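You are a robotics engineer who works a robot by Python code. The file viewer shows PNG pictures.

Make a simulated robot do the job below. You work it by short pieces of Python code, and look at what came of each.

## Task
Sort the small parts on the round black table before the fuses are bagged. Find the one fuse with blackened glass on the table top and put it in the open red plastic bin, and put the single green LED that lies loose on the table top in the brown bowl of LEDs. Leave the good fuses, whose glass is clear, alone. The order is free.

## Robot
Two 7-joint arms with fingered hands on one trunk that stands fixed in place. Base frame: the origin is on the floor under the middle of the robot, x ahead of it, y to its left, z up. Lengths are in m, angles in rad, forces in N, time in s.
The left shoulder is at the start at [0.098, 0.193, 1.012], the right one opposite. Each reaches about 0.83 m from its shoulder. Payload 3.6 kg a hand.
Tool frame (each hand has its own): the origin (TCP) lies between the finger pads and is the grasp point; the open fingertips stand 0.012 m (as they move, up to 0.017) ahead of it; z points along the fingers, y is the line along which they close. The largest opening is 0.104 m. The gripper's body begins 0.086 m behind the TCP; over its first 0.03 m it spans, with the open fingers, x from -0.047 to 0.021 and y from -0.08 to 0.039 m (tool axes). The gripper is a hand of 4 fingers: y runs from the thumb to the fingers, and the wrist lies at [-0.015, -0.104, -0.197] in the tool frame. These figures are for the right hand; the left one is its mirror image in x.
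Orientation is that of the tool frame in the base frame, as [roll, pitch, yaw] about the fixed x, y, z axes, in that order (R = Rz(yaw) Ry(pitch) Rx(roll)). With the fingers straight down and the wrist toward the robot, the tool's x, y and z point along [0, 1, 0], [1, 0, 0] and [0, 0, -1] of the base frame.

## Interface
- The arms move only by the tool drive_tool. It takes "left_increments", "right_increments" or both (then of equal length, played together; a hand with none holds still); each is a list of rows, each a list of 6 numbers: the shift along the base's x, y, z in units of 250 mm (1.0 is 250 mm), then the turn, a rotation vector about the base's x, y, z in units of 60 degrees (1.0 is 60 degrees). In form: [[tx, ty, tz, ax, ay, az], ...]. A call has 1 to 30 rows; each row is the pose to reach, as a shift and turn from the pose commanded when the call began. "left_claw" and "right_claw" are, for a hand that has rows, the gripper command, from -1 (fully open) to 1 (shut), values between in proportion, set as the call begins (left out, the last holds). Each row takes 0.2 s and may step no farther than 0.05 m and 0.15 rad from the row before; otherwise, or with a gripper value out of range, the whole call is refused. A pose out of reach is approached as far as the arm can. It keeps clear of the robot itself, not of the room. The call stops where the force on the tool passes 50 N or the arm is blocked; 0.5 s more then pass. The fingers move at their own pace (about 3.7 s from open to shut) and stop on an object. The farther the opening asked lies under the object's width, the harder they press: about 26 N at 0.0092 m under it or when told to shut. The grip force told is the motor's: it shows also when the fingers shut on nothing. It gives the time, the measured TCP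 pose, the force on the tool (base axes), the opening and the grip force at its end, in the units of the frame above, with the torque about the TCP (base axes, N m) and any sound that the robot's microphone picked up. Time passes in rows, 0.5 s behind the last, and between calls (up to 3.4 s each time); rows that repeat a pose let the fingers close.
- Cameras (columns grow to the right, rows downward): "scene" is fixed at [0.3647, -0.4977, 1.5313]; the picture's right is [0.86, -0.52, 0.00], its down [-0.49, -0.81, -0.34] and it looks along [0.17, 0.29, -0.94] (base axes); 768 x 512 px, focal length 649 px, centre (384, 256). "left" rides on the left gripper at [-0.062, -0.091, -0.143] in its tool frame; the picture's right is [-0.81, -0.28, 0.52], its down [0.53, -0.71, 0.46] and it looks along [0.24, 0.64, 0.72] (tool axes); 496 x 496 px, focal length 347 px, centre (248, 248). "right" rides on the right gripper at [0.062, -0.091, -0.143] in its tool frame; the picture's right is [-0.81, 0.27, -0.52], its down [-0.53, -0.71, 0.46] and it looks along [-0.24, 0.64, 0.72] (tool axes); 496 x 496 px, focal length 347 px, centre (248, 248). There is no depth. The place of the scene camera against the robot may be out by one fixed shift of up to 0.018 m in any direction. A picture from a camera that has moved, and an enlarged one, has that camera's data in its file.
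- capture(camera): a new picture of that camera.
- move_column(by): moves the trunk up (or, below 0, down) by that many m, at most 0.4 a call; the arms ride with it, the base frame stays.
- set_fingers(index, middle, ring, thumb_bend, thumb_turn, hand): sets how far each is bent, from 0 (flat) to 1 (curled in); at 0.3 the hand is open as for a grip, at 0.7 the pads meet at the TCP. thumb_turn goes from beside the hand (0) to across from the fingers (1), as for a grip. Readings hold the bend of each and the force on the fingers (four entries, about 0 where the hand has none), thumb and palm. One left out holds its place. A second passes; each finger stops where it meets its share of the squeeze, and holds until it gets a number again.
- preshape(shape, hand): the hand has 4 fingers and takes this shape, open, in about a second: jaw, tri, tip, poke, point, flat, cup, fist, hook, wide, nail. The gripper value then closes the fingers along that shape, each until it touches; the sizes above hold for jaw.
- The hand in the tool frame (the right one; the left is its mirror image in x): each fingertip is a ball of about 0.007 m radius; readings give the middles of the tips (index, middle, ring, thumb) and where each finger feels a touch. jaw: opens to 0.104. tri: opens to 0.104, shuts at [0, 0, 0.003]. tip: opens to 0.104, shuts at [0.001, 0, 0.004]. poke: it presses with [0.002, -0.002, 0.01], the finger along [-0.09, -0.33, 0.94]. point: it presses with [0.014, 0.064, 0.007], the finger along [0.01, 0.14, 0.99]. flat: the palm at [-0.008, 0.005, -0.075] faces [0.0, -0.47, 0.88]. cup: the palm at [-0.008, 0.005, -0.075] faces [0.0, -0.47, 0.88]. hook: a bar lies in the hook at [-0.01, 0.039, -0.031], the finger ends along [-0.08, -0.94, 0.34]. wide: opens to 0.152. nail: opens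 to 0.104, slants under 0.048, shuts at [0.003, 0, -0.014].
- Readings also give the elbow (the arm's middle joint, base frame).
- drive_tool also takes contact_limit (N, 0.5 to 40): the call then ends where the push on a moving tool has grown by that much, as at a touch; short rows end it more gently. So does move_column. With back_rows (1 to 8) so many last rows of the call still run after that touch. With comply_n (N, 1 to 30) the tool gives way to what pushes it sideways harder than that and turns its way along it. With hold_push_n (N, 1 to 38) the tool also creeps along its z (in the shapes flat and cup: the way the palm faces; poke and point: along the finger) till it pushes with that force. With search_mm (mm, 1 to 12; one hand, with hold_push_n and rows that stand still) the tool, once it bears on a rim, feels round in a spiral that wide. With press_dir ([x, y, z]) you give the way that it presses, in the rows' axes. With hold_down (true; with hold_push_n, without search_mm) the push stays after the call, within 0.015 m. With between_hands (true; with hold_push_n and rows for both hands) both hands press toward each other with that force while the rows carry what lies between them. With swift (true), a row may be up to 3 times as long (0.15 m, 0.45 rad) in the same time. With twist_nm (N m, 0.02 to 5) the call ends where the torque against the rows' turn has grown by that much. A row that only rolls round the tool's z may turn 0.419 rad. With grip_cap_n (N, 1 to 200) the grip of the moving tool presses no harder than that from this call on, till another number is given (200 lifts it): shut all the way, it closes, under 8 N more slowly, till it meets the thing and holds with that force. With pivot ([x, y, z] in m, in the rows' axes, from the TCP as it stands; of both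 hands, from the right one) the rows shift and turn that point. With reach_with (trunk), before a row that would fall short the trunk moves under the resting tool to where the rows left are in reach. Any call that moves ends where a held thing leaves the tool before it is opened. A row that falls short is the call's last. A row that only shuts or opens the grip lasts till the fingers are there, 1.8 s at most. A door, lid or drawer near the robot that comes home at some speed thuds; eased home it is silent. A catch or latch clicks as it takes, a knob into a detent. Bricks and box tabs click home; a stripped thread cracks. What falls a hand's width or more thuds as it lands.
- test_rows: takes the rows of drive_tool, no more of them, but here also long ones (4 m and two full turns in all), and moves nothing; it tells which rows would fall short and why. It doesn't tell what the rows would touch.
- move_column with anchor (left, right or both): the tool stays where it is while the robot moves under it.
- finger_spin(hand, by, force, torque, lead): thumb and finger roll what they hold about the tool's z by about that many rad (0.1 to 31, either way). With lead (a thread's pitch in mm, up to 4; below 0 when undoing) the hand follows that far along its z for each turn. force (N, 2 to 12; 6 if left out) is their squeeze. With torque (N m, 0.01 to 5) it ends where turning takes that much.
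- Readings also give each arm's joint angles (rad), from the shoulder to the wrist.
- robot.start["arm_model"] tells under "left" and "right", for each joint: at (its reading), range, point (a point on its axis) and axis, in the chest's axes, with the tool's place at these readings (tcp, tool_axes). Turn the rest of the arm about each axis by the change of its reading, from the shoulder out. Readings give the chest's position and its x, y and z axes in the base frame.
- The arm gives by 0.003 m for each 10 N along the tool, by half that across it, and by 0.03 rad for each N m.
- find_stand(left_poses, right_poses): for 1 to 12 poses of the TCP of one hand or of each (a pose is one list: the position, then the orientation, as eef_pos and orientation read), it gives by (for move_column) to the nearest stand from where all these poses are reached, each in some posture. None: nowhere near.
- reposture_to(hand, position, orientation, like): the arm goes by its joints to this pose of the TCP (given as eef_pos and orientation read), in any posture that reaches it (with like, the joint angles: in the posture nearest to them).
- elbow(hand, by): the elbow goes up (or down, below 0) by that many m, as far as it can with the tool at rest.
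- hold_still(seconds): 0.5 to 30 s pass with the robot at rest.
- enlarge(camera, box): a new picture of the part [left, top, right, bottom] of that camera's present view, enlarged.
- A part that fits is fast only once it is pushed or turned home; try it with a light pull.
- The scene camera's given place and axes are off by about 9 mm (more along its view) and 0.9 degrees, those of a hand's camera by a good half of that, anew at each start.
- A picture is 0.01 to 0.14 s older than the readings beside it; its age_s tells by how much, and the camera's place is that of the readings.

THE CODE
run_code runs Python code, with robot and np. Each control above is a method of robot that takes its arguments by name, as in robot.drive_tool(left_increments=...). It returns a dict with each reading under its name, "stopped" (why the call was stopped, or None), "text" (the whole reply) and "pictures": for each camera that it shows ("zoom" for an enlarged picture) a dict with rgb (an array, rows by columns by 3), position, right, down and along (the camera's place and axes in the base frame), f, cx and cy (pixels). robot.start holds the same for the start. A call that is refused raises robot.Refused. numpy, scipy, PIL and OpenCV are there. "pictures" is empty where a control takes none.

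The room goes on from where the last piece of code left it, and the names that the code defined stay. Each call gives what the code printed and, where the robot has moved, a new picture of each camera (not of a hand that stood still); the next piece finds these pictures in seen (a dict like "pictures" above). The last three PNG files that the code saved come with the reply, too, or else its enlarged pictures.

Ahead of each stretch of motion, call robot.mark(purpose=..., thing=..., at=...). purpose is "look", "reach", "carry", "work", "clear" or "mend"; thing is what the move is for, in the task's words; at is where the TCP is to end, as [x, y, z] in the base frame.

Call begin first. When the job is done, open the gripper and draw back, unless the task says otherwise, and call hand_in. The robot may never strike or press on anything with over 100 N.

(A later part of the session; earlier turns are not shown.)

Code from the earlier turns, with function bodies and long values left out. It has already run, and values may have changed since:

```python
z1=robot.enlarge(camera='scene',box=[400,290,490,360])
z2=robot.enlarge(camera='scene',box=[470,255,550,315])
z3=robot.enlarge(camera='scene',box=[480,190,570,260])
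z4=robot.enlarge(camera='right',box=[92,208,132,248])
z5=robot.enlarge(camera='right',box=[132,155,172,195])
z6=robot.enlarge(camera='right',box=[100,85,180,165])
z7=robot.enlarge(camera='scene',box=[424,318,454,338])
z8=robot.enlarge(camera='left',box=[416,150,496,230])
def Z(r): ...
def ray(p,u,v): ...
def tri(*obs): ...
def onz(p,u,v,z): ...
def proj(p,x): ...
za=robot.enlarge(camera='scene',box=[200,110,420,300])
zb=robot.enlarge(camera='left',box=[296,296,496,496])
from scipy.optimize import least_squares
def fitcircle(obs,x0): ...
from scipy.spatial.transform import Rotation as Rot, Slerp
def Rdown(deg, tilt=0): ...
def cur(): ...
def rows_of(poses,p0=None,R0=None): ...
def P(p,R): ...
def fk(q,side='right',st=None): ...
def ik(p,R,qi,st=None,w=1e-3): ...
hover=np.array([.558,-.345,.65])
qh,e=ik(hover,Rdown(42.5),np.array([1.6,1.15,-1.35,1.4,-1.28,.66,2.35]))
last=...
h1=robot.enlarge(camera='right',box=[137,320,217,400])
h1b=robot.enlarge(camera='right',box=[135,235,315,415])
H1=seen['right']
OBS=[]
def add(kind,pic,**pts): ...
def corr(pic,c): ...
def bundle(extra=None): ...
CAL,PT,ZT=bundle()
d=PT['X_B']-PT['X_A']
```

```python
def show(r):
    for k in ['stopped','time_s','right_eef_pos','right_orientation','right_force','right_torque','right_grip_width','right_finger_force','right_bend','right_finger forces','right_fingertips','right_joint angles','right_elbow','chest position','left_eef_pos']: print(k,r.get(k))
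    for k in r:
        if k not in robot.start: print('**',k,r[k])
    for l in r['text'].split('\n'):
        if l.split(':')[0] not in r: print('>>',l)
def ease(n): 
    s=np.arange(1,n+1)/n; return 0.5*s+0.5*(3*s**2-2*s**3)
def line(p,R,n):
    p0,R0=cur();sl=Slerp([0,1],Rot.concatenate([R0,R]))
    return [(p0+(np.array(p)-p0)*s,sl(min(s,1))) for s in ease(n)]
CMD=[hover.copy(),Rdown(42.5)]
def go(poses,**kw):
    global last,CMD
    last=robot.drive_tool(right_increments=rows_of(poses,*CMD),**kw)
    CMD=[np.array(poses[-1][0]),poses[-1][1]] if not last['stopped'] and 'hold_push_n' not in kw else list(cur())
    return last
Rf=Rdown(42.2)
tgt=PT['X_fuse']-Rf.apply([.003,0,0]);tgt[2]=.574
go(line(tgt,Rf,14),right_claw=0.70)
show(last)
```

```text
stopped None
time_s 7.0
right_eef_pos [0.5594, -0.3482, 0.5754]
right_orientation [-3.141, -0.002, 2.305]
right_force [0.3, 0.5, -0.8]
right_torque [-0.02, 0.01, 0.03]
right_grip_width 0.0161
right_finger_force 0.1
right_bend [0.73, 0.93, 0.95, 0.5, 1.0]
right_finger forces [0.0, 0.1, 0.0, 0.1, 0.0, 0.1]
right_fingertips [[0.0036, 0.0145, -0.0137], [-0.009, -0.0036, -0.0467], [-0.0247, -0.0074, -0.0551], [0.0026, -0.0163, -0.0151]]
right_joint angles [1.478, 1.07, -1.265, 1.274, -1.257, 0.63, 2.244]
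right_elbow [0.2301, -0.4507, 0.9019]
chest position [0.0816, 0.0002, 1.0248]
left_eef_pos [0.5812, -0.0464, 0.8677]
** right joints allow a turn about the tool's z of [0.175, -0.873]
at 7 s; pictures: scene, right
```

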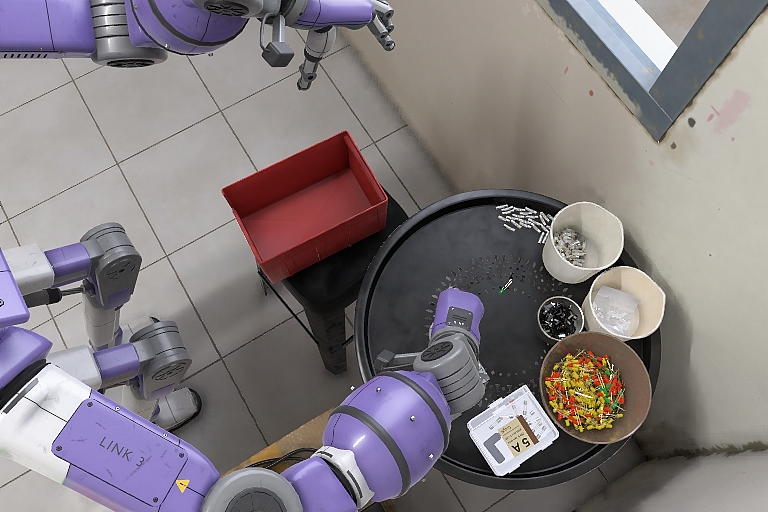

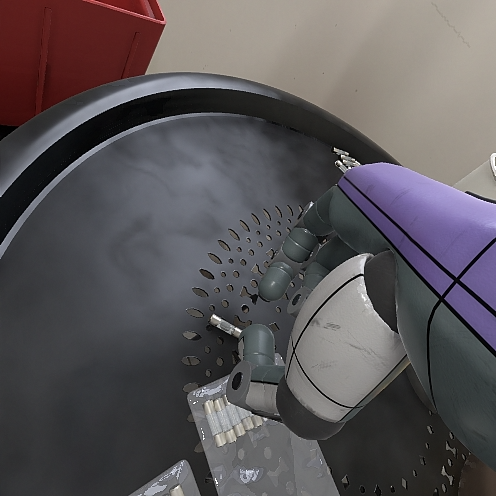

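```python
from PIL import Image, ImageDraw
st2=last;H2=seen['right']
h2=robot.enlarge(camera='right',box=[180,255,300,375])
h2b=robot.enlarge(camera='right',box=[185,280,265,360])
def tips(st):
    R=Rot.from_euler('xyz',st['right_orientation']);return np.array(st['right_eef_pos'])+R.apply(st['right_fingertips'])
def overlay(pic,st,fn,pts=()):
    im=Image.fromarray(np.array(pic['rgb']).astype('uint8')).resize((992,992),Image.LANCZOS);d=ImageDraw.Draw(im)
    for pc,col in ((pic,'red'),(corr(pic,CAL['r']),'yellow')):
        for t in tips(st)[[0,3]]:
            u,v=proj(pc,t)*2;r=2*pc['f']*.007/((t-pc['position'])@pc['along']);d.ellipse([u-r,v-r,u+r,v+r],outline=col)
        for t in pts:
            u,v=proj(pc,t)*2;d.ellipse([u-3,v-3,u+3,v+3],fill=col)
    im.save(fn)
overlay(Z(h2),st2,'ov.png',[PT[n] for n in ['X_fuse','X_A','X_B','b','c','e','f','g']])
Image.fromarray(Z(h2b)['rgb']).save('h2b.png')
print(tips(st2))
```

```text
[[ 0.5678 -0.3358  0.5891]
 [ 0.5628 -0.3573  0.6221]
 [ 0.5706 -0.3716  0.6305]
 [ 0.5456 -0.3572  0.5905]]
at 7 s; pictures: ov.png, h2b.png
```

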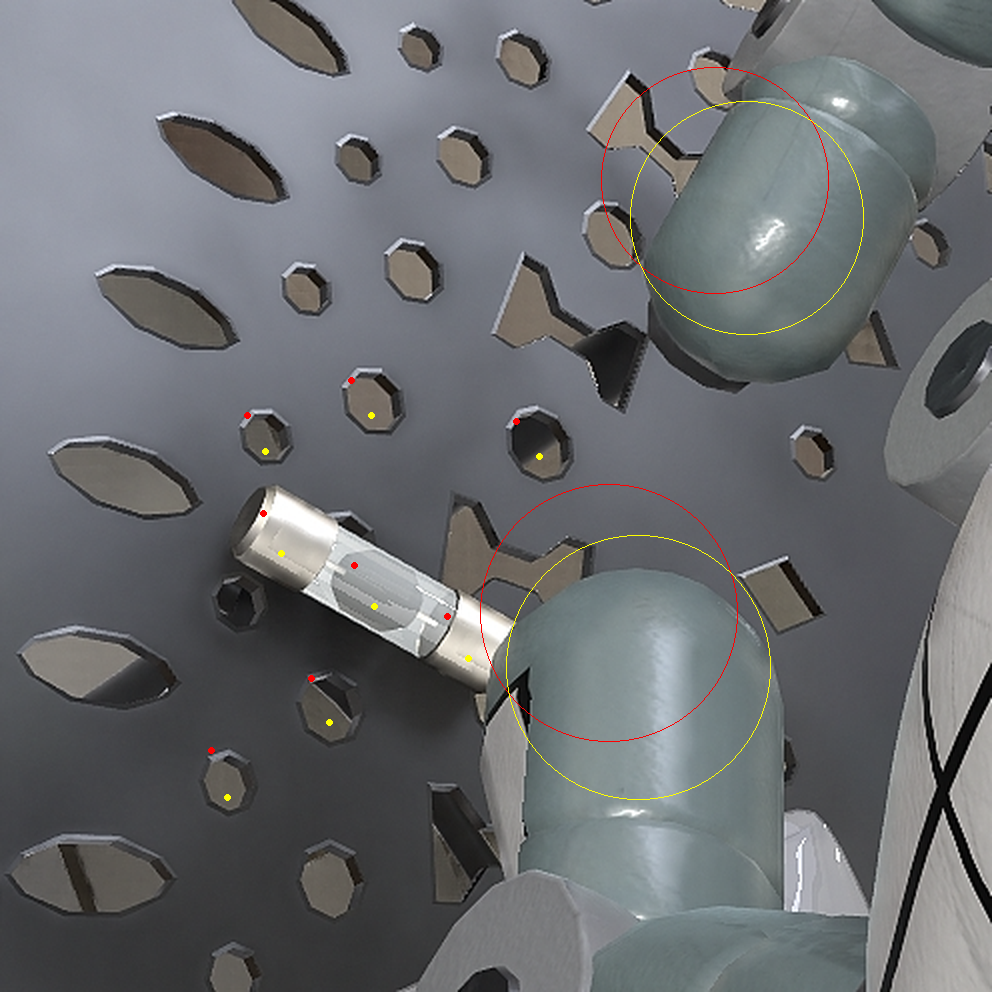

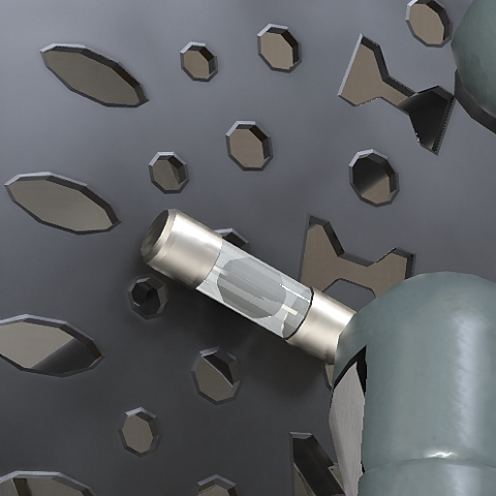

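```python
add('r',Z(h2b),b=(216,374),c=(139,431),e=(168,172),f=(248,145),g=(373,177),h=(198,61),i=(278,47),X_fuse=(251,287),X_A=(184,249))
add('r',Z(h2),d=(165.5,440),j=(391,297),k=(406,226),m=(465,121.5))
CAL,PT,ZT=bundle()
def ex(x,ix):
    pc=corr(Z(h2),x[6:12]);T=tips(st2);r=[]
    for t,uv in ((T[0],(381,130)),(T[3],(318,354))):
        r+=list((proj(pc,t)-uv)/pc['f']*.17/.002)
    r.append((x[ix['X_fuse']+2]-x[18]-.0026)/.0003)
    return r
CAL,PT,ZT=bundle(ex)
print(tips(st2)[[0,3]].mean(0))
```

```text
cost 17.310409015178507 208 zt 0.5526974737459526 0.002879263957098648
s [-0.0015  0.0016 -0.0113  0.0014  0.0046  0.0081] [0.0056 0.0058 0.0053 0.0058 0.0055 0.0039]
r [ 0.0024  0.0012  0.0055  0.0064 -0.0048 -0.0007] [0.0015 0.002  0.002  0.0025 0.0025 0.0028]
l [ 0.003  -0.0042 -0.0035  0.0053  0.0058 -0.0051] [0.0024 0.0022 0.0025 0.0041 0.0041 0.0043]
X_A [ 0.5528 -0.3424  0.5557] [0.0012 0.0014 0.0031]
X_B [ 0.5628 -0.3531  0.5552] [0.0013 0.0014 0.0033]
X_binfl [0.6088 0.0173 0.5776] [0.0043 0.0073 0.0162]
X_binfloor [0.6042 0.0091 0.4583] [0.0039 0.0067 0.0172]
X_binfr [ 0.6012 -0.1251  0.5729] [0.0017 0.0022 0.0041]
X_fuse [ 0.558  -0.3476  0.5549] [0.0012 0.0014 0.0031]
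X_heap [ 0.7478 -0.2675  0.5576] [0.0021 0.0017 0.0034]
X_led [ 0.6745 -0.3496  0.5573] [0.0018 0.0017 0.0034]
X_leg1 [ 0.6999 -0.341   0.5558] [0.0019 0.0017 0.0035]
X_leg2 [ 0.7032 -0.3436  0.5551] [0.0019 0.0017 0.0035]
cost 21.439182074648397 213 zt 0.5527873336451387 0.0020052554712313717
s [-0.001   0.0011 -0.0044  0.0017  0.0026  0.0062] [0.0056 0.0058 0.0046 0.0057 0.0055 0.0038]
r [ 0.0015 -0.0009  0.0072  0.0053 -0.0087 -0.0029] [0.0009 0.0012 0.0016 0.0024 0.0018 0.0026]
l [ 0.0028 -0.0029 -0.0031  0.0034  0.0052 -0.0042] [0.0024 0.0021 0.0025 0.004  0.004  0.0042]
X_A [ 0.5521 -0.34    0.5559] [0.0012 0.0009 0.0023]
X_B [ 0.5621 -0.3506  0.5555] [0.0013 0.001  0.0026]
X_binfl [0.6083 0.02   0.5732] [0.0042 0.0073 0.0156]
X_binfloor [0.6032 0.0115 0.455 ] [0.0039 0.0066 0.0167]
X_binfr [ 0.5999 -0.1235  0.5723] [0.0016 0.0022 0.0034]
X_fuse [ 0.5572 -0.3451  0.5554] [0.0011 0.0009 0.002 ]
X_heap [ 0.7456 -0.2651  0.5579] [0.002  0.0014 0.0027]
X_led [ 0.6731 -0.3469  0.5575] [0.0017 0.0012 0.0027]
X_leg1 [ 0.6983 -0.3382  0.556 ] [0.0018 0.0013 0.0027]
X_leg2 [ 0.7015 -0.3408  0.5553] [0.0018 0.0013 0.0027]
[ 0.5567 -0.3465  0.5898]
at 7 s; pictures: none, as the robot has not moved
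```

```python
tgt=CMD[0]+[.0007,.0007,0];tgt[2]=.550
go(line(tgt,Rf,4))
show(last)
st3=last
h3=robot.enlarge(camera='right',box=[200,255,300,355])
overlay(Z(h3),st3,'ov.png',[PT[n] for n in ['X_fuse','X_A','X_B','b','c','e','f','g']])
print(tips(last)[[0,3]].mean(0))
```

```text
stopped None
time_s 8.0
right_eef_pos [0.5582, -0.3482, 0.55]
right_orientation [-3.141, -0.004, 2.305]
right_force [0.0, 0.8, -0.2]
right_torque [-0.01, 0.04, -0.03]
right_grip_width 0.0161
right_finger_force 0.1
right_bend [0.73, 0.93, 0.95, 0.5, 1.0]
right_finger forces [0.0, 0.0, 0.1, 0.1, 0.0, 0.0]
right_fingertips [[0.0036, 0.0145, -0.0137], [-0.009, -0.0036, -0.0467], [-0.0247, -0.0074, -0.0551], [0.0026, -0.0163, -0.0151]]
right_joint angles [1.436, 1.018, -1.25, 1.196, -1.223, 0.613, 2.169]
right_elbow [0.2348, -0.4435, 0.8863]
chest position [0.0815, 0.0002, 1.0248]
left_eef_pos [0.5811, -0.0464, 0.8677]
** right joints allow a turn about the tool's z of [0.175, -0.698]
[ 0.5555 -0.3465  0.5644]
at 8 s; pictures: scene, right, ov.png
```

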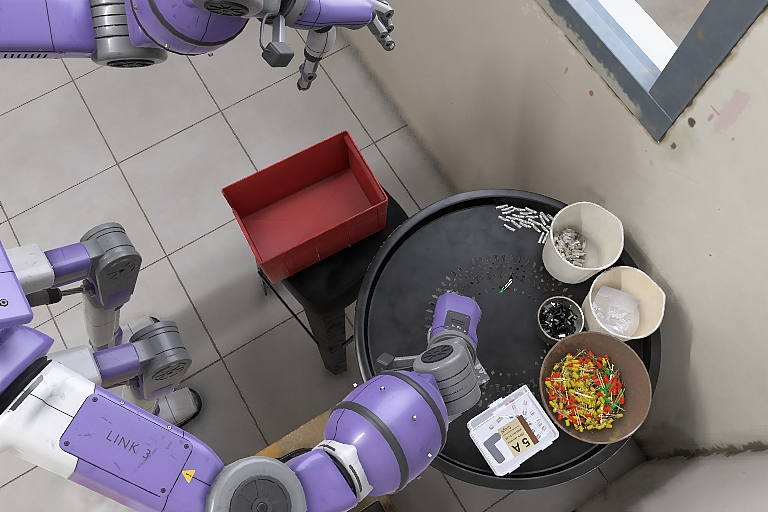

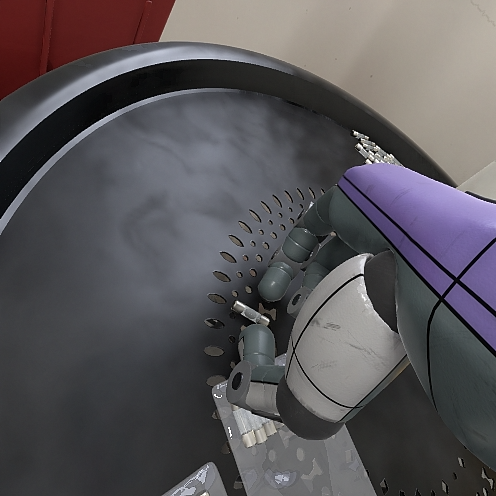

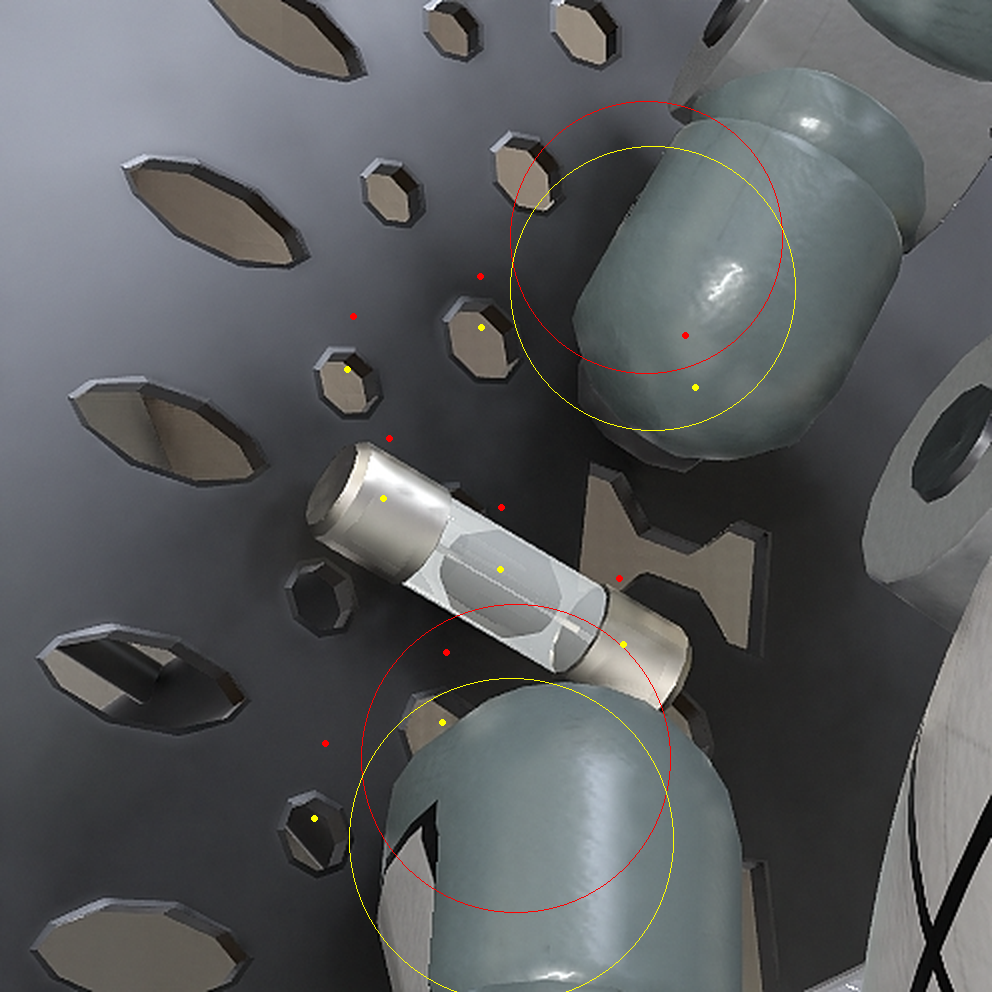

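```python
add('r',Z(h3),c=(157,416.5),e=(174,191),f=(241,169),h=(196.5,96),i=(263,86),X_fuse=(251,291.5),X_A=(191,256),X_B=(313,330))
def mkex(sig):
  def ex(x,ix):
    pc=corr(Z(h3),x[6:12]);T=tips(st3);r=[]
    for t,uv in ((T[0],(360,160)),(T[3],(281,430))):
        r+=list((proj(pc,t)-uv)/pc['f']*.17/sig)
    r.append((x[ix['X_fuse']+2]-x[18]-.0026)/.0003)
    return r
  return ex
for sg in (.003,.0007):
    CAL,PT,ZT=bundle(mkex(sg))
    print('fuse in tool',cur()[1].inv().apply(PT['X_fuse']-cur()[0]))
```

```text
cost 35.162416158338104 229 zt 0.5517836381468155 0.0022473135447701542
s [-0.0017  0.0015 -0.0097  0.0018  0.0031  0.0069] [0.0056 0.0058 0.0048 0.0057 0.0055 0.0038]
r [ 0.0005 -0.0006  0.0058  0.0044 -0.0054 -0.0043] [0.0011 0.0015 0.0018 0.0024 0.002  0.0026]
l [ 0.0025 -0.0028 -0.0032  0.0033  0.0048 -0.0043] [0.0024 0.0021 0.0025 0.004  0.004  0.0042]
X_A [ 0.552  -0.3407  0.5544] [0.0011 0.0011 0.0024]
X_B [ 0.5619 -0.3517  0.5544] [0.0011 0.0011 0.0023]
X_binfl [0.608  0.0202 0.5746] [0.0042 0.0073 0.0158]
X_binfloor [0.6032 0.0121 0.455 ] [0.0039 0.0067 0.0169]
X_binfr [ 0.6001 -0.1229  0.5711] [0.0016 0.0022 0.0037]
X_fuse [ 0.5569 -0.3459  0.5543] [0.001  0.0011 0.0023]
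X_heap [ 0.747  -0.2653  0.5557] [0.0019 0.0015 0.0028]
X_led [ 0.6737 -0.3477  0.556 ] [0.0016 0.0014 0.0029]
X_leg1 [ 0.6991 -0.3389  0.5543] [0.0017 0.0014 0.0029]
X_leg2 [ 0.7024 -0.3415  0.5536] [0.0018 0.0014 0.0029]
fuse in tool [ 0.0026  0.0006 -0.0043]
cost 39.47406274059072 229 zt 0.5506872219885457 0.0013867257492707892
s [-0.001   0.0011 -0.0028  0.0018  0.0012  0.005 ] [0.0056 0.0058 0.0039 0.0057 0.0055 0.0036]
r [-0.0008 -0.0019  0.0082  0.0036 -0.009  -0.0064] [0.0004 0.0007 0.0012 0.0023 0.0012 0.0024]
l [ 0.0024 -0.0014 -0.0027  0.0013  0.0042 -0.0032] [0.0024 0.0021 0.0025 0.004  0.004  0.0042]
X_A [ 0.5516 -0.3385  0.5534] [0.001  0.0005 0.0016]
X_B [ 0.5615 -0.3494  0.5533] [0.0011 0.0005 0.0015]
X_binfl [0.608  0.0237 0.5677] [0.0042 0.0072 0.0154]
X_binfloor [0.6027 0.0151 0.4492] [0.0039 0.0066 0.0165]
X_binfr [ 0.5991 -0.1213  0.5693] [0.0015 0.0021 0.0031]
X_fuse [ 0.5565 -0.3437  0.5533] [0.001  0.0004 0.0014]
X_heap [ 0.7452 -0.2631  0.5549] [0.0018 0.0011 0.0023]
X_led [ 0.6726 -0.3452  0.555 ] [0.0016 0.0008 0.0023]
X_leg1 [ 0.6978 -0.3364  0.5533] [0.0017 0.0009 0.0023]
X_leg2 [ 0.7011 -0.339   0.5526] [0.0017 0.0009 0.0023]
fuse in tool [ 0.0045  0.0018 -0.0032]
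at 8 s; pictures: none, as the robot has not moved
```

```python
p0=CMD[0].copy();p1=p0+Rf.apply([.0006,.0012,0])
poses=[(np.r_[p1[:2],p0[2]-.002*(i+1)],Rf) for i in range(7)]
go(poses,contact_limit=3)
show(last)
if last['stopped']:
    last=robot.drive_tool(right_increments=[[0]*6]*6,right_claw=1,grip_cap_n=5,hold_push_n=3);CMD=list(cur())
    show(last)
st4=last
h4=robot.enlarge(camera='right',box=[210,255,310,355])
```

```text
stopped stopped in row 4 (right hand): the force on the tool changed by as much as was asked; the commanded pose now lies on the row's line, as far along as the tool got
time_s 9.2
right_eef_pos [0.5603, -0.3455, 0.5471]
right_orientation [-3.141, -0.002, 2.305]
right_force [-0.3, 0.2, 1.5]
right_torque [0.03, -0.01, 0.0]
right_grip_width 0.0155
right_finger_force 0.2
right_bend [0.73, 0.93, 0.95, 0.5, 1.0]
right_finger forces [1.3, 0.1, 0.1, 0.0, 0.0, 0.1]
right_fingertips [[0.0036, 0.0145, -0.0137], [-0.009, -0.0036, -0.0467], [-0.0247, -0.0074, -0.0551], [0.0026, -0.0163, -0.0151]]
right_joint angles [1.436, 1.011, -1.25, 1.187, -1.223, 0.611, 2.166]
right_elbow [0.2418, -0.4437, 0.882]
chest position [0.0814, 0.0003, 1.0248]
left_eef_pos [0.581, -0.0463, 0.8678]
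** right_touch [[0.0071, 0.0115, -0.0069], None, None, None]
** right joints allow a turn about the tool's z of [0.175, -0.698]
** stopped in row 4 (right hand) the force on the tool changed by as much as was asked; the commanded pose now lies on the row's line, as far along as the tool got
stopped None
time_s 11.5
right_eef_pos [0.5596, -0.3456, 0.5479]
right_orientation [3.14, -0.004, 2.305]
right_force [-0.2, 1.2, 3.1]
right_torque [0.02, -0.01, 0.0]
right_grip_width 0.0014
right_finger_force 5.0
right_bend [0.76, 0.99, 1.0, 0.5, 1.0]
right_finger forces [7.4, 0.1, 0.1, 0.1, 5.4, 0.0]
right_fingertips [[0.0036, 0.0047, -0.0142], [-0.0074, -0.0027, -0.056], [-0.0246, -0.006, -0.063], [0.0031, -0.0103, -0.0147]]
right_joint angles [1.435, 1.009, -1.248, 1.185, -1.22, 0.611, 2.162]
right_elbow [0.2418, -0.4437, 0.882]
chest position [0.0814, 0.0003, 1.0248]
left_eef_pos [0.581, -0.0463, 0.8678]
** left_mean force [0.11, -0.1, -0.21]
** right_mean force [0.31, 0.34, 2.81]
** right_touch [[0.003, 0.0028, -0.0088], None, None, [0.0027, -0.0053, -0.0105]]
** right joints allow a turn about the tool's z of [0.175, -0.698]
at 12 s; pictures: scene, right, 034_zoom.png
```

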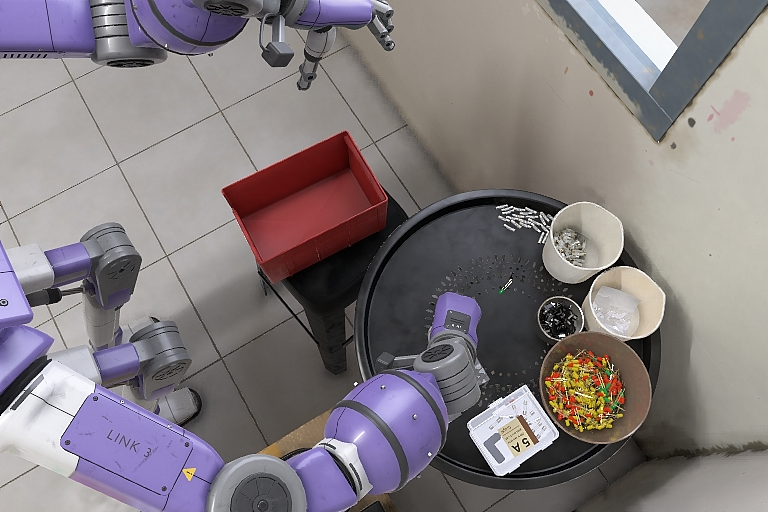

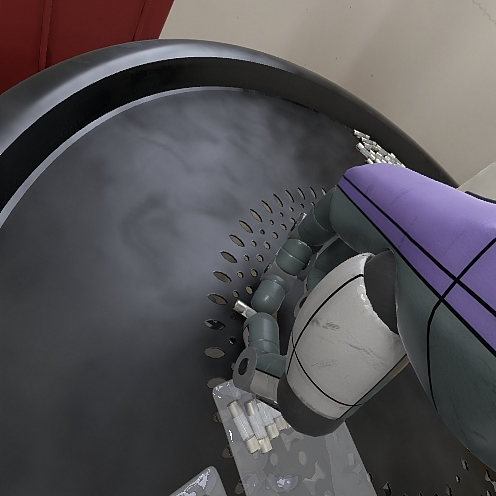

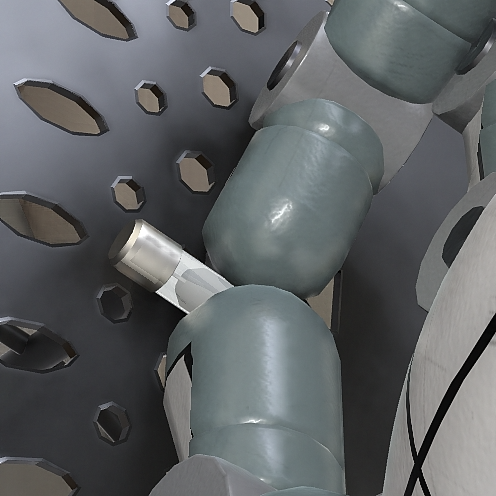

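```python
robot.mark(purpose='carry',thing='fuse with blackened glass',at=[.50,-.04,.465])
p0=CMD[0].copy()
go([(p0+[0,0,.008*(i+1)],CMD[1]) for i in range(6)])
show(last)
st5=last
h5=robot.enlarge(camera='right',box=[210,255,310,355])
sc=corr(Z(za),CAL['s'])
for n,uv in dict(nl=(147,215),nr=(247,415),fl=(482,57),fr=(592,241)).items(): print(n,onz(sc,*uv,.571))
```

```text
stopped None
time_s 13.1
right_eef_pos [0.5588, -0.3456, 0.5955]
right_orientation [-3.141, -0.002, 2.305]
right_force [-0.5, 0.9, -0.2]
right_torque [0.01, -0.05, 0.01]
right_grip_width 0.0012
right_finger_force 5.6
right_bend [0.76, 0.99, 1.0, 0.5, 1.0]
right_finger forces [3.7, 0.0, 0.1, 0.0, 4.4, 0.0]
right_fingertips [[0.0037, 0.0054, -0.0138], [-0.0077, -0.0016, -0.0572], [-0.0249, -0.0049, -0.0646], [0.0031, -0.0103, -0.0147]]
right_joint angles [1.511, 1.105, -1.267, 1.333, -1.297, 0.651, 2.311]
right_elbow [0.2299, -0.4592, 0.9134]
chest position [0.0814, 0.0003, 1.0248]
left_eef_pos [0.5811, -0.0464, 0.8678]
** right_touch [[0.0009, 0.0008, -0.009], None, None, [0.0012, -0.0038, -0.0095]]
** right joints allow a turn about the tool's z of [0.175, -1.047]
nl [0.3774 0.0334 0.571 ]
nr [ 0.3692 -0.1122  0.571 ]
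fl [0.6062 0.0217 0.571 ]
fr [ 0.5987 -0.1225  0.571 ]
at 13 s; pictures: scene, right, 037_zoom.png
```

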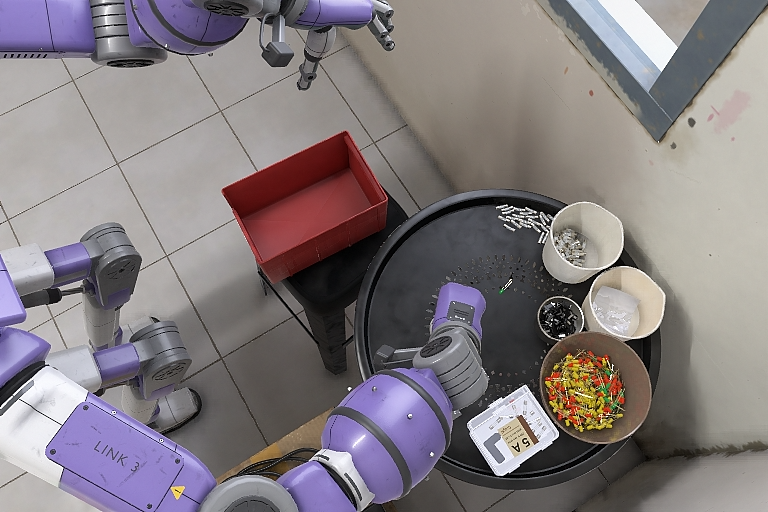

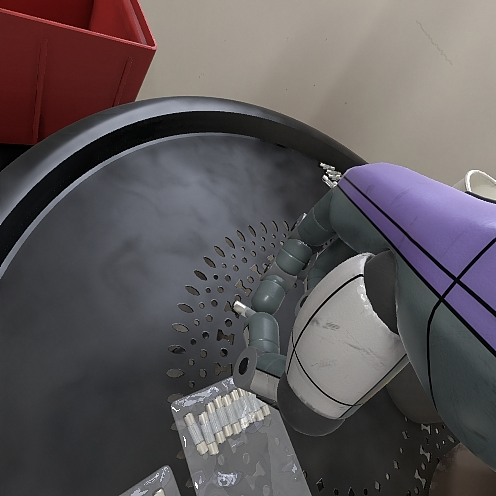

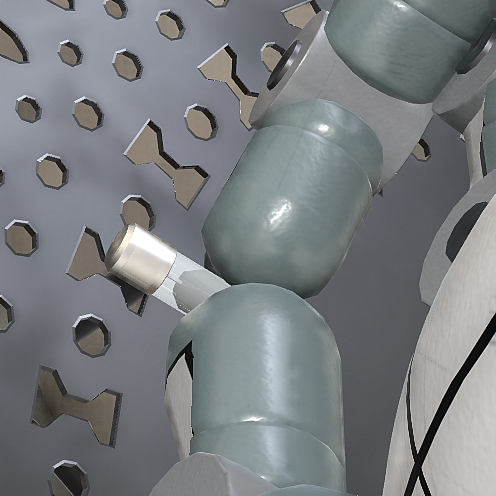

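```python
from math import comb
def bez(ctrl,R,n,R0=None):
    ctrl=np.array([CMD[0]]+list(ctrl),float);k=len(ctrl)-1
    t=np.linspace(0,1,400);B=sum(comb(k,i)*(t**i*(1-t)**(k-i))[:,None]*ctrl[i] for i in range(k+1))
    L=np.r_[0,np.cumsum(np.linalg.norm(np.diff(B,axis=0),axis=1))];L/=L[-1]
    sl=Slerp([0,1],Rot.concatenate([CMD[1],R]))
    return [(np.array([np.interp(s,L,B[:,j]) for j in range(3)]),sl(min(s,1))) for s in ease(n)]
Rb=Rdown(4)
poses=bez([[.555,-.33,.65],[.51,-.06,.66],[.51,-.037,.595]],Rb,12)
t=robot.test_rows(right_increments=rows_of(poses+[([.51,-.037,.46],Rb)],*CMD));print(t['text'])
if 'short' not in t['text']:
    go(poses);show(last)
```

```text
right hand would fall short: row 8, 9, 10, 11, 12, 13 (row 8: joint 5, 7 at its end (1 is at the shoulder); short by 0.025 m and 0.052 rad; another posture of the arm reaches the last pose; with reach_with the robot looks for a place from which the rows are in reach)
right fingertips at the last pose, as now bent (base frame): [[0.515, -0.033, 0.473], [0.508, -0.045, 0.516], [0.507, -0.062, 0.523], [0.499, -0.035, 0.474]]
at 13 s; pictures: scene
```

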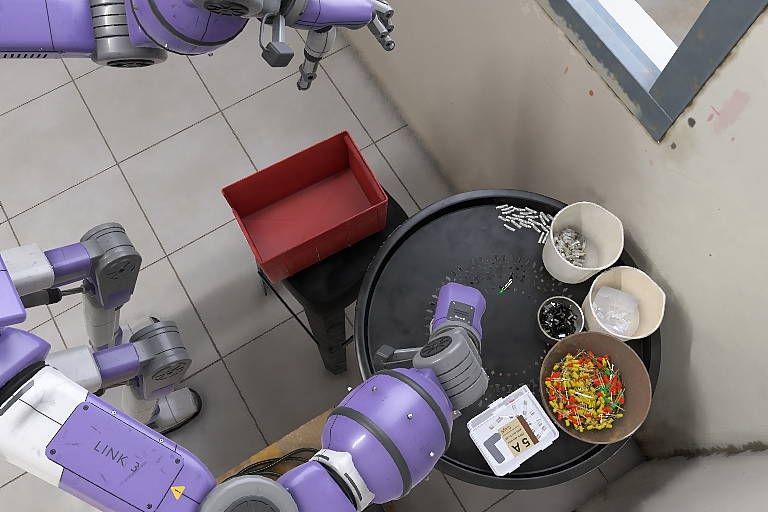

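```python
qc=np.array(last['right_joint angles'])
for seed in ([1.3,.4,-1.2,1.89,.1,-1.45,1.2],[1.0,.28,-.83,1.89,-.05,-1.48,.87],[1.6,.51,-1.58,1.89,.31,-1.39,1.52]):
  for zt in (.61,):
    qb,e=ik(np.array([.51,-.037,zt]),Rb,np.array(seed));print(qb,e)
    for s in np.linspace(0,1,11):
        a,b,pts=fk(qc+(qb-qc)*s);print(round(s,1),a,b[:,2],pts[3])
```

```text
[ 1.3035  0.5031 -1.1698  1.9104  0.2142 -1.4077  1.1316] 1.0902481771411067e-06
0.0 [ 0.5582 -0.347   0.5961] [ 0.0007 -0.0025 -1.    ] [ 0.228  -0.4586  0.9117]
0.1 [ 0.596  -0.2768  0.6148] [ 0.1841  0.1416 -0.9726] [ 0.2377 -0.4482  0.8987]
0.2 [ 0.6253 -0.2194  0.6392] [ 0.3377  0.2514 -0.907 ] [ 0.2465 -0.437   0.8858]
0.3 [ 0.6467 -0.1761  0.6627] [ 0.4577  0.3118 -0.8326] [ 0.2542 -0.4248  0.8729]
0.4 [ 0.6602 -0.1455  0.6793] [ 0.5401  0.3224 -0.7774] [ 0.261  -0.4118  0.8602]
0.5 [ 0.665  -0.1238  0.6853] [ 0.5791  0.2942 -0.7603] [ 0.2667 -0.3981  0.8478]
0.6 [ 0.6595 -0.1069  0.6797] [ 0.5674  0.244  -0.7864] [ 0.2714 -0.3836  0.8357]
0.7 [ 0.6419 -0.0907  0.6645] [ 0.4994  0.1866 -0.846 ] [ 0.2751 -0.3684  0.824 ]
0.8 [ 0.6107 -0.0733  0.644 ] [ 0.3748  0.1295 -0.918 ] [ 0.2778 -0.3525  0.8128]
0.9 [ 0.5661 -0.0547  0.624 ] [ 0.2019  0.0706 -0.9768] [ 0.2795 -0.3362  0.8021]
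1.0 [ 0.51  -0.037  0.61 ] [ 0. -0. -1.] [ 0.2802 -0.3193  0.7921]
[ 1.0189  0.3303 -0.8062  1.9104  0.0467 -1.4517  0.7963] 8.72326886818758e-07
0.0 [ 0.5582 -0.347   0.5961] [ 0.0007 -0.0025 -1.    ] [ 0.228  -0.4586  0.9117]
0.1 [ 0.5988 -0.2698  0.6131] [ 0.2087  0.1381 -0.9682] [ 0.2381 -0.4453  0.8927]
0.2 [ 0.6296 -0.2069  0.638 ] [ 0.3846  0.2441 -0.8902] [ 0.2458 -0.4305  0.8733]
0.3 [ 0.6517 -0.1612  0.6635] [ 0.5227  0.2934 -0.8004] [ 0.2511 -0.4144  0.8537]
0.4 [ 0.6653 -0.1314  0.6824] [ 0.6176  0.2841 -0.7334] [ 0.2539 -0.3971  0.8344]
0.5 [ 0.6698 -0.1135  0.6898] [ 0.6613  0.2315 -0.7135] [ 0.2544 -0.3786  0.8156]
0.6 [ 0.6636 -0.1019  0.6843] [ 0.6455  0.1602 -0.7467] [ 0.2525 -0.3591  0.7975]
0.7 [ 0.6448 -0.0909  0.6678] [ 0.5645  0.094  -0.82  ] [ 0.2485 -0.3388  0.7805]
0.8 [ 0.6124 -0.0768  0.6456] [ 0.4202  0.047  -0.9062] [ 0.2424 -0.3177  0.7648]
0.9 [ 0.5667 -0.0583  0.6242] [ 0.2245  0.0196 -0.9743] [ 0.2344 -0.2959  0.7506]
1.0 [ 0.51  -0.037  0.61 ] [ 0. -0. -1.] [ 0.2247 -0.2736  0.7381]
[ 1.6387  0.5618 -1.5742  1.9103  0.3525 -1.3187  1.4415] 8.374446288318795e-07
0.0 [ 0.5582 -0.347   0.5961] [ 0.0007 -0.0025 -1.    ] [ 0.228  -0.4586  0.9117]
0.1 [ 0.5937 -0.277   0.6161] [ 0.1577  0.1499 -0.976 ] [ 0.2398 -0.4491  0.9034]
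0.2 [ 0.6209 -0.2185  0.6407] [ 0.2857  0.2709 -0.9192] [ 0.2514 -0.4389  0.8958]
0.3 [ 0.6406 -0.1723  0.6636] [ 0.3838  0.3485 -0.8551] [ 0.2627 -0.4279  0.8888]
0.4 [ 0.6529 -0.1371  0.6797] [ 0.4506  0.3817 -0.807 ] [ 0.2737 -0.4162  0.8825]
0.5 [ 0.6572 -0.1101  0.6858] [ 0.4822  0.3771 -0.7907] [ 0.2844 -0.4039  0.8769]
0.6 [ 0.6518 -0.0885  0.6809] [ 0.4731  0.3441 -0.811 ] [ 0.2946 -0.391   0.8719]
0.7 [ 0.6351 -0.0702  0.6667] [ 0.4179  0.2902 -0.8609] [ 0.3044 -0.3774  0.8676]
0.8 [ 0.6055 -0.0547  0.6469] [ 0.315   0.2177 -0.9238] [ 0.3137 -0.3634  0.8639]
0.9 [ 0.5632 -0.0428  0.6263] [ 0.1704  0.1231 -0.9776] [ 0.3225 -0.3489  0.861 ]
1.0 [ 0.51  -0.037  0.61 ] [ 0. -0. -1.] [ 0.3307 -0.3339  0.8586]
at 13 s; pictures: none, as the robot has not moved
```

```python
pb=np.array([.51,-.037,.605])
qb,e=ik(pb,Rb,np.array([1.45,.53,-1.35,1.9,.28,-1.37,1.27]))
last=robot.reposture_to(hand='right',position=list(map(float,pb)),orientation=list(map(float,Rb.as_euler('xyz'))),like=list(map(float,qb)))
CMD=[pb.copy(),Rb];show(last);st6=last
```

```text
Traceback (most recent call last):
  File "code21", line 4, in <module>
    last=robot.reposture_to(hand='right',position=list(map(float,pb)),orientation=list(map(float,Rb.as_euler('xyz'))),like=list(map(float,qb)))
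Refused: it found no way there; nothing moved
at 13 s; pictures: scene
```

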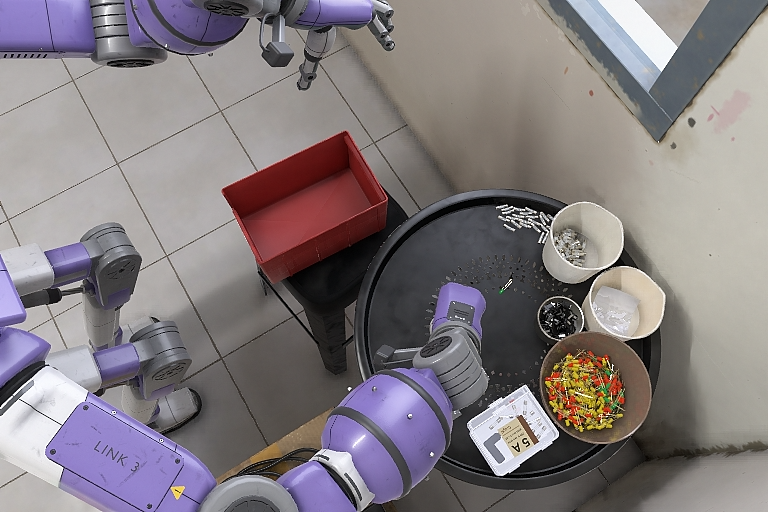

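```python
def jp(qa,qb,n): 
    out=[]
    for s in np.arange(1,n+1)/n:
        a,b,_=fk(qa+(qb-qa)*s);out.append((a,Rot.from_matrix(b)))
    return out
J=jp(qc,qb,16)
print(robot.test_rows(right_increments=rows_of(J+[([.51,-.037,.53],Rb),([.51,-.037,.46],Rb)],*CMD))['text'])
B=bez([[.555,-.33,.65],[.51,-.06,.66],[.51,-.037,.595]],Rb,16)
M=[(b[0],j[1]) for b,j in zip(B,J)]
print(robot.test_rows(right_increments=rows_of(M+[([.51,-.037,.53],Rb),([.51,-.037,.46],Rb)],*CMD))['text'])
```

```text
every row is in reach
right fingertips at the last pose, as now bent (base frame): [[0.515, -0.033, 0.473], [0.508, -0.045, 0.516], [0.507, -0.062, 0.523], [0.499, -0.035, 0.474]]
every row is in reach
right fingertips at the last pose, as now bent (base frame): [[0.515, -0.033, 0.473], [0.508, -0.045, 0.516], [0.507, -0.062, 0.523], [0.499, -0.035, 0.474]]
at 13 s; pictures: scene
```

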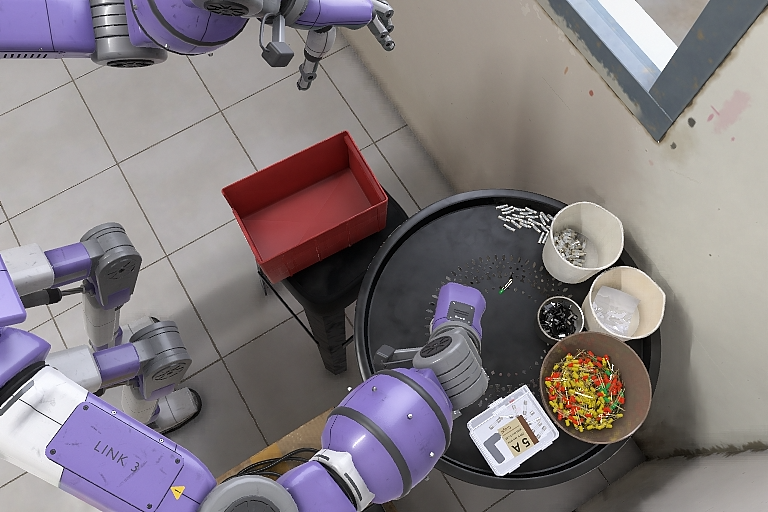

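```python
def steps(poses):
    ps=[tuple(CMD)]+list(poses)
    return max(np.linalg.norm(np.array(b[0])-a[0]) for a,b in zip(ps,ps[1:])),max((b[1]*a[1].inv()).magnitude() for a,b in zip(ps,ps[1:]))
def leanpath(A,n=16,hd=30):
    B=bez([[.565,-.33,.65],[.55,-.07,.665],[.51,-.037,.60]],Rb,n)
    ax=np.array([np.sin(np.radians(hd)),-np.cos(np.radians(hd)),0])
    s=np.arange(1,n+1)/n
    return [(p,Rot.from_rotvec(ax*np.radians(A)*np.sin(np.pi*u))*R) for (p,R),u in zip(B,s)]
for A in (10,15,20,25,30,35):
    M=leanpath(A)
    print(A,steps(M),M[7][1].apply([0,0,1]),robot.test_rows(right_increments=rows_of(M+[([.51,-.037,.53],Rb),([.51,-.037,.46],Rb)],*CMD))['text'].split('\n')[0])
```

```text
10 (np.float64(0.026459662011026012), 0.05186323846997613) [ 0.15    0.089  -0.9847] every row is in reach
15 (np.float64(0.026459662011026012), 0.05864143507950066) [ 0.2237  0.1315 -0.9657] every row is in reach
20 (np.float64(0.026459662011026012), 0.07266801201715924) [ 0.2957  0.1731 -0.9394] every row is in reach
25 (np.float64(0.026459662011026012), 0.08865043135785883) [ 0.3655  0.2134 -0.906 ] every row is in reach
30 (np.float64(0.026459662011026012), 0.10511745373769915) [ 0.4325  0.2521 -0.8657] every row is in reach
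35 (np.float64(0.026459662011026012), 0.12173791800208152) [ 0.4962  0.2889 -0.8187] every row is in reach
at 13 s; pictures: scene
```

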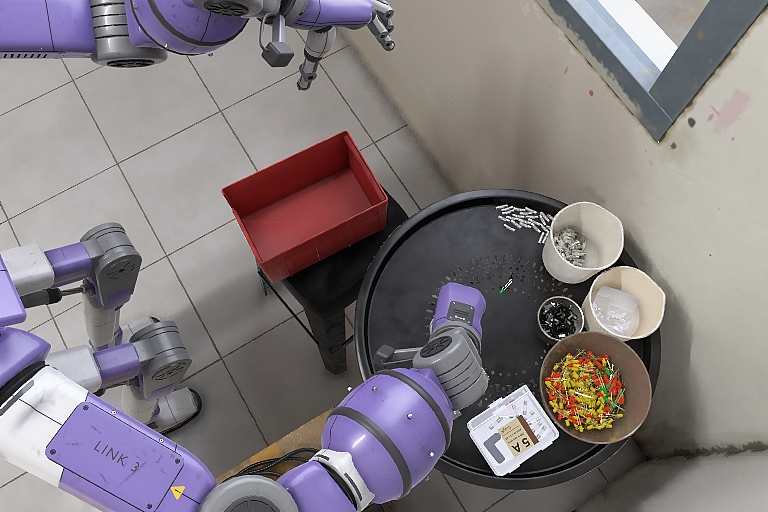

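```python
def simq(poses,q=None,st=None):
    q=np.array(last['right_joint angles']) if q is None else q;Q=[q];E=[]
    for p,R in poses:
        q,e=ik(np.array(p),R,q,st=st,w=3e-3);Q.append(q);E.append(e)
    return np.array(Q),max(E)
for hd in (0,30,-30):
  for A in (10,20,25,30,35):
    Q,e=simq(leanpath(A,32,hd));print(hd,A,round(e,4),np.round(np.abs(np.diff(Q,axis=0)).sum(0),2),np.round(np.abs(np.diff(Q,axis=0)).max(),2),np.round(Q[-1],2),np.round(np.abs(Q[:,5]).min(),2))
```

```text
0 10 0.0984 [0.89 1.29 1.31 0.77 1.57 1.01 0.69] 0.41 [ 0.68 -0.03 -0.07  1.89 -2.86  1.25  3.  ] 0.47
0 20 0.0984 [0.94 1.5  1.48 0.85 1.57 1.23 1.04] 0.44 [ 0.68 -0.03 -0.07  1.89 -2.86  1.25  3.  ] 0.34
0 25 0.0984 [1.22 2.18 2.04 0.87 1.57 1.43 2.17] 0.53 [ 0.68 -0.03 -0.07  1.89 -2.86  1.25  3.  ] 0.29
0 30 0.0984 [1.23 2.17 1.92 0.88 1.57 1.45 2.12] 0.51 [ 0.68 -0.03 -0.07  1.89 -2.86  1.25  3.  ] 0.24
0 35 0.0984 [1.26 2.16 1.83 0.86 1.57 1.5  2.08] 0.49 [ 0.68 -0.03 -0.07  1.89 -2.86  1.25  3.  ] 0.2
30 10 0.0984 [0.88 1.29 1.32 0.74 1.57 1.09 0.69] 0.48 [ 0.68 -0.03 -0.07  1.89 -2.86  1.25  3.  ] 0.44
30 20 0.0984 [0.92 1.36 1.35 0.81 1.63 1.43 0.71] 0.39 [ 0.68 -0.03 -0.07  1.89 -2.86  1.25  3.  ] 0.23
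30 25 0.0984 [1.08 1.57 1.59 0.83 1.73 1.66 0.99] 0.41 [ 0.68 -0.03 -0.07  1.89 -2.86  1.25  3.  ] 0.12
30 30 0.0001 [0.71 0.79 0.71 0.83 1.68 1.92 0.88] 0.1 [ 1.73  0.55 -1.71  1.89  0.37 -1.27  1.54] 0.01
30 35 0.0 [1.1  0.77 0.99 0.83 1.54 2.01 1.07] 0.07 [ 1.4   0.53 -1.31  1.89  0.25 -1.36  1.24] 0.03
-30 10 0.0984 [0.93 1.27 1.33 0.74 1.57 0.97 0.69] 0.48 [ 0.68 -0.03 -0.07  1.89 -2.86  1.25  3.  ] 0.52
-30 20 0.0984 [0.87 1.3  1.32 0.82 1.57 0.97 0.69] 0.41 [ 0.68 -0.03 -0.07  1.89 -2.86  1.25  3.  ] 0.46
-30 25 0.1054 [1.23 2.15 2.21 0.88 1.57 1.25 2.6 ] 0.55 [ 0.68 -0.03 -0.07  1.89 -2.86  1.25  3.  ] 0.44
-30 30 0.1083 [1.36 2.11 2.32 0.88 1.57 1.45 2.85] 0.53 [ 0.68 -0.03 -0.07  1.89 -2.86  1.25  3.  ] 0.43
-30 35 0.1077 [1.39 2.13 2.28 0.87 1.57 1.53 2.94] 0.54 [ 0.68 -0.03 -0.07  1.89 -2.86  1.25  3.  ] 0.41
at 13 s; pictures: none, as the robot has not moved
```

```python
M=leanpath(32,16,30)
t=robot.test_rows(right_increments=rows_of(M+[([.51,-.037,.53],Rb),([.51,-.037,.46],Rb)],*CMD))['text'];print(t)
if 'every row' in t:
    go(M);show(last);st6=last
```

```text
every row is in reach
right fingertips at the last pose, as now bent (base frame): [[0.515, -0.033, 0.473], [0.508, -0.045, 0.516], [0.507, -0.062, 0.523], [0.499, -0.035, 0.474]]
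stopped stopped in row 16 (right hand): the held thing left the tool; the commanded pose is now the measured one
time_s 16.4
right_eef_pos [0.5156, -0.0438, 0.6084]
right_orientation [3.049, -0.039, 1.668]
right_force [-0.1, 0.0, 0.1]
right_torque [-0.01, -0.01, 0.0]
right_grip_width 0.0001
right_finger_force 2.7
right_bend [0.77, 0.99, 1.0, 1.0, 1.0]
right_finger forces [0.0, 0.1, 0.0, 0.1, 0.1, 0.0]
right_fingertips [[0.0038, 0.0044, -0.0152], [-0.0077, -0.0016, -0.0572], [-0.0249, -0.0049, -0.0646], [0.0027, -0.008, -0.0163]]
right_joint angles [1.588, 0.621, -1.569, 1.951, 0.215, -1.241, 1.473]
right_elbow [0.317, -0.3482, 0.8513]
chest position [0.0815, 0.0, 1.0244]
left_eef_pos [0.581, -0.0465, 0.8678]
** right joints allow a turn about the tool's z of [1.745, -1.047]
** heard thud
** stopped in row 16 (right hand) the held thing left the tool; the commanded pose is now the measured one
at 16 s; pictures: scene, right
```

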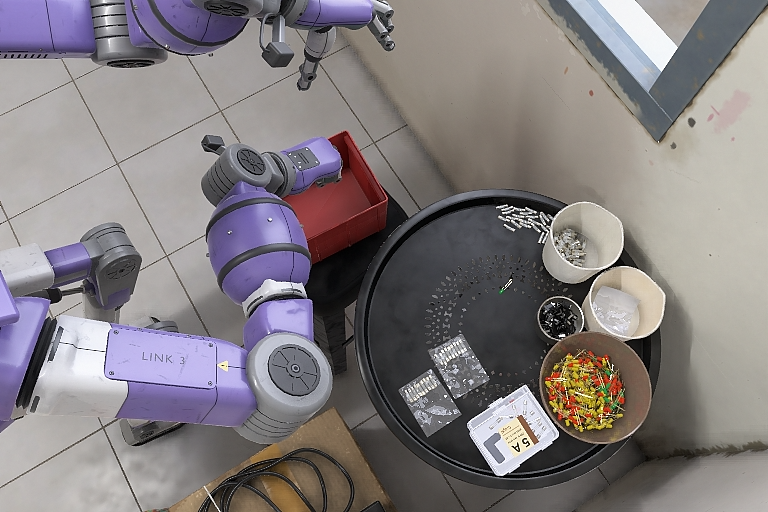

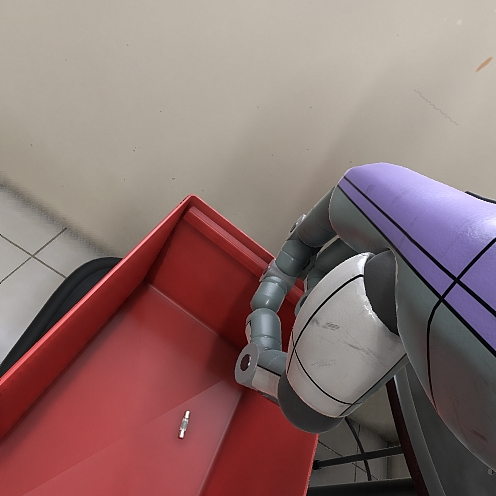

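```python
h6=robot.enlarge(camera='right',box=[150,390,220,460])
print(onz(corr(seen['right'],CAL['r']),185,425,.455))
s6=robot.enlarge(camera='scene',box=[470,255,550,315])
s6b=robot.enlarge(camera='scene',box=[340,180,680,500])
```

```text
[ 0.5089 -0.076   0.455 ]
at 17 s; pictures: 056_zoom.png, 057_zoom.png, 058_zoom.png
```

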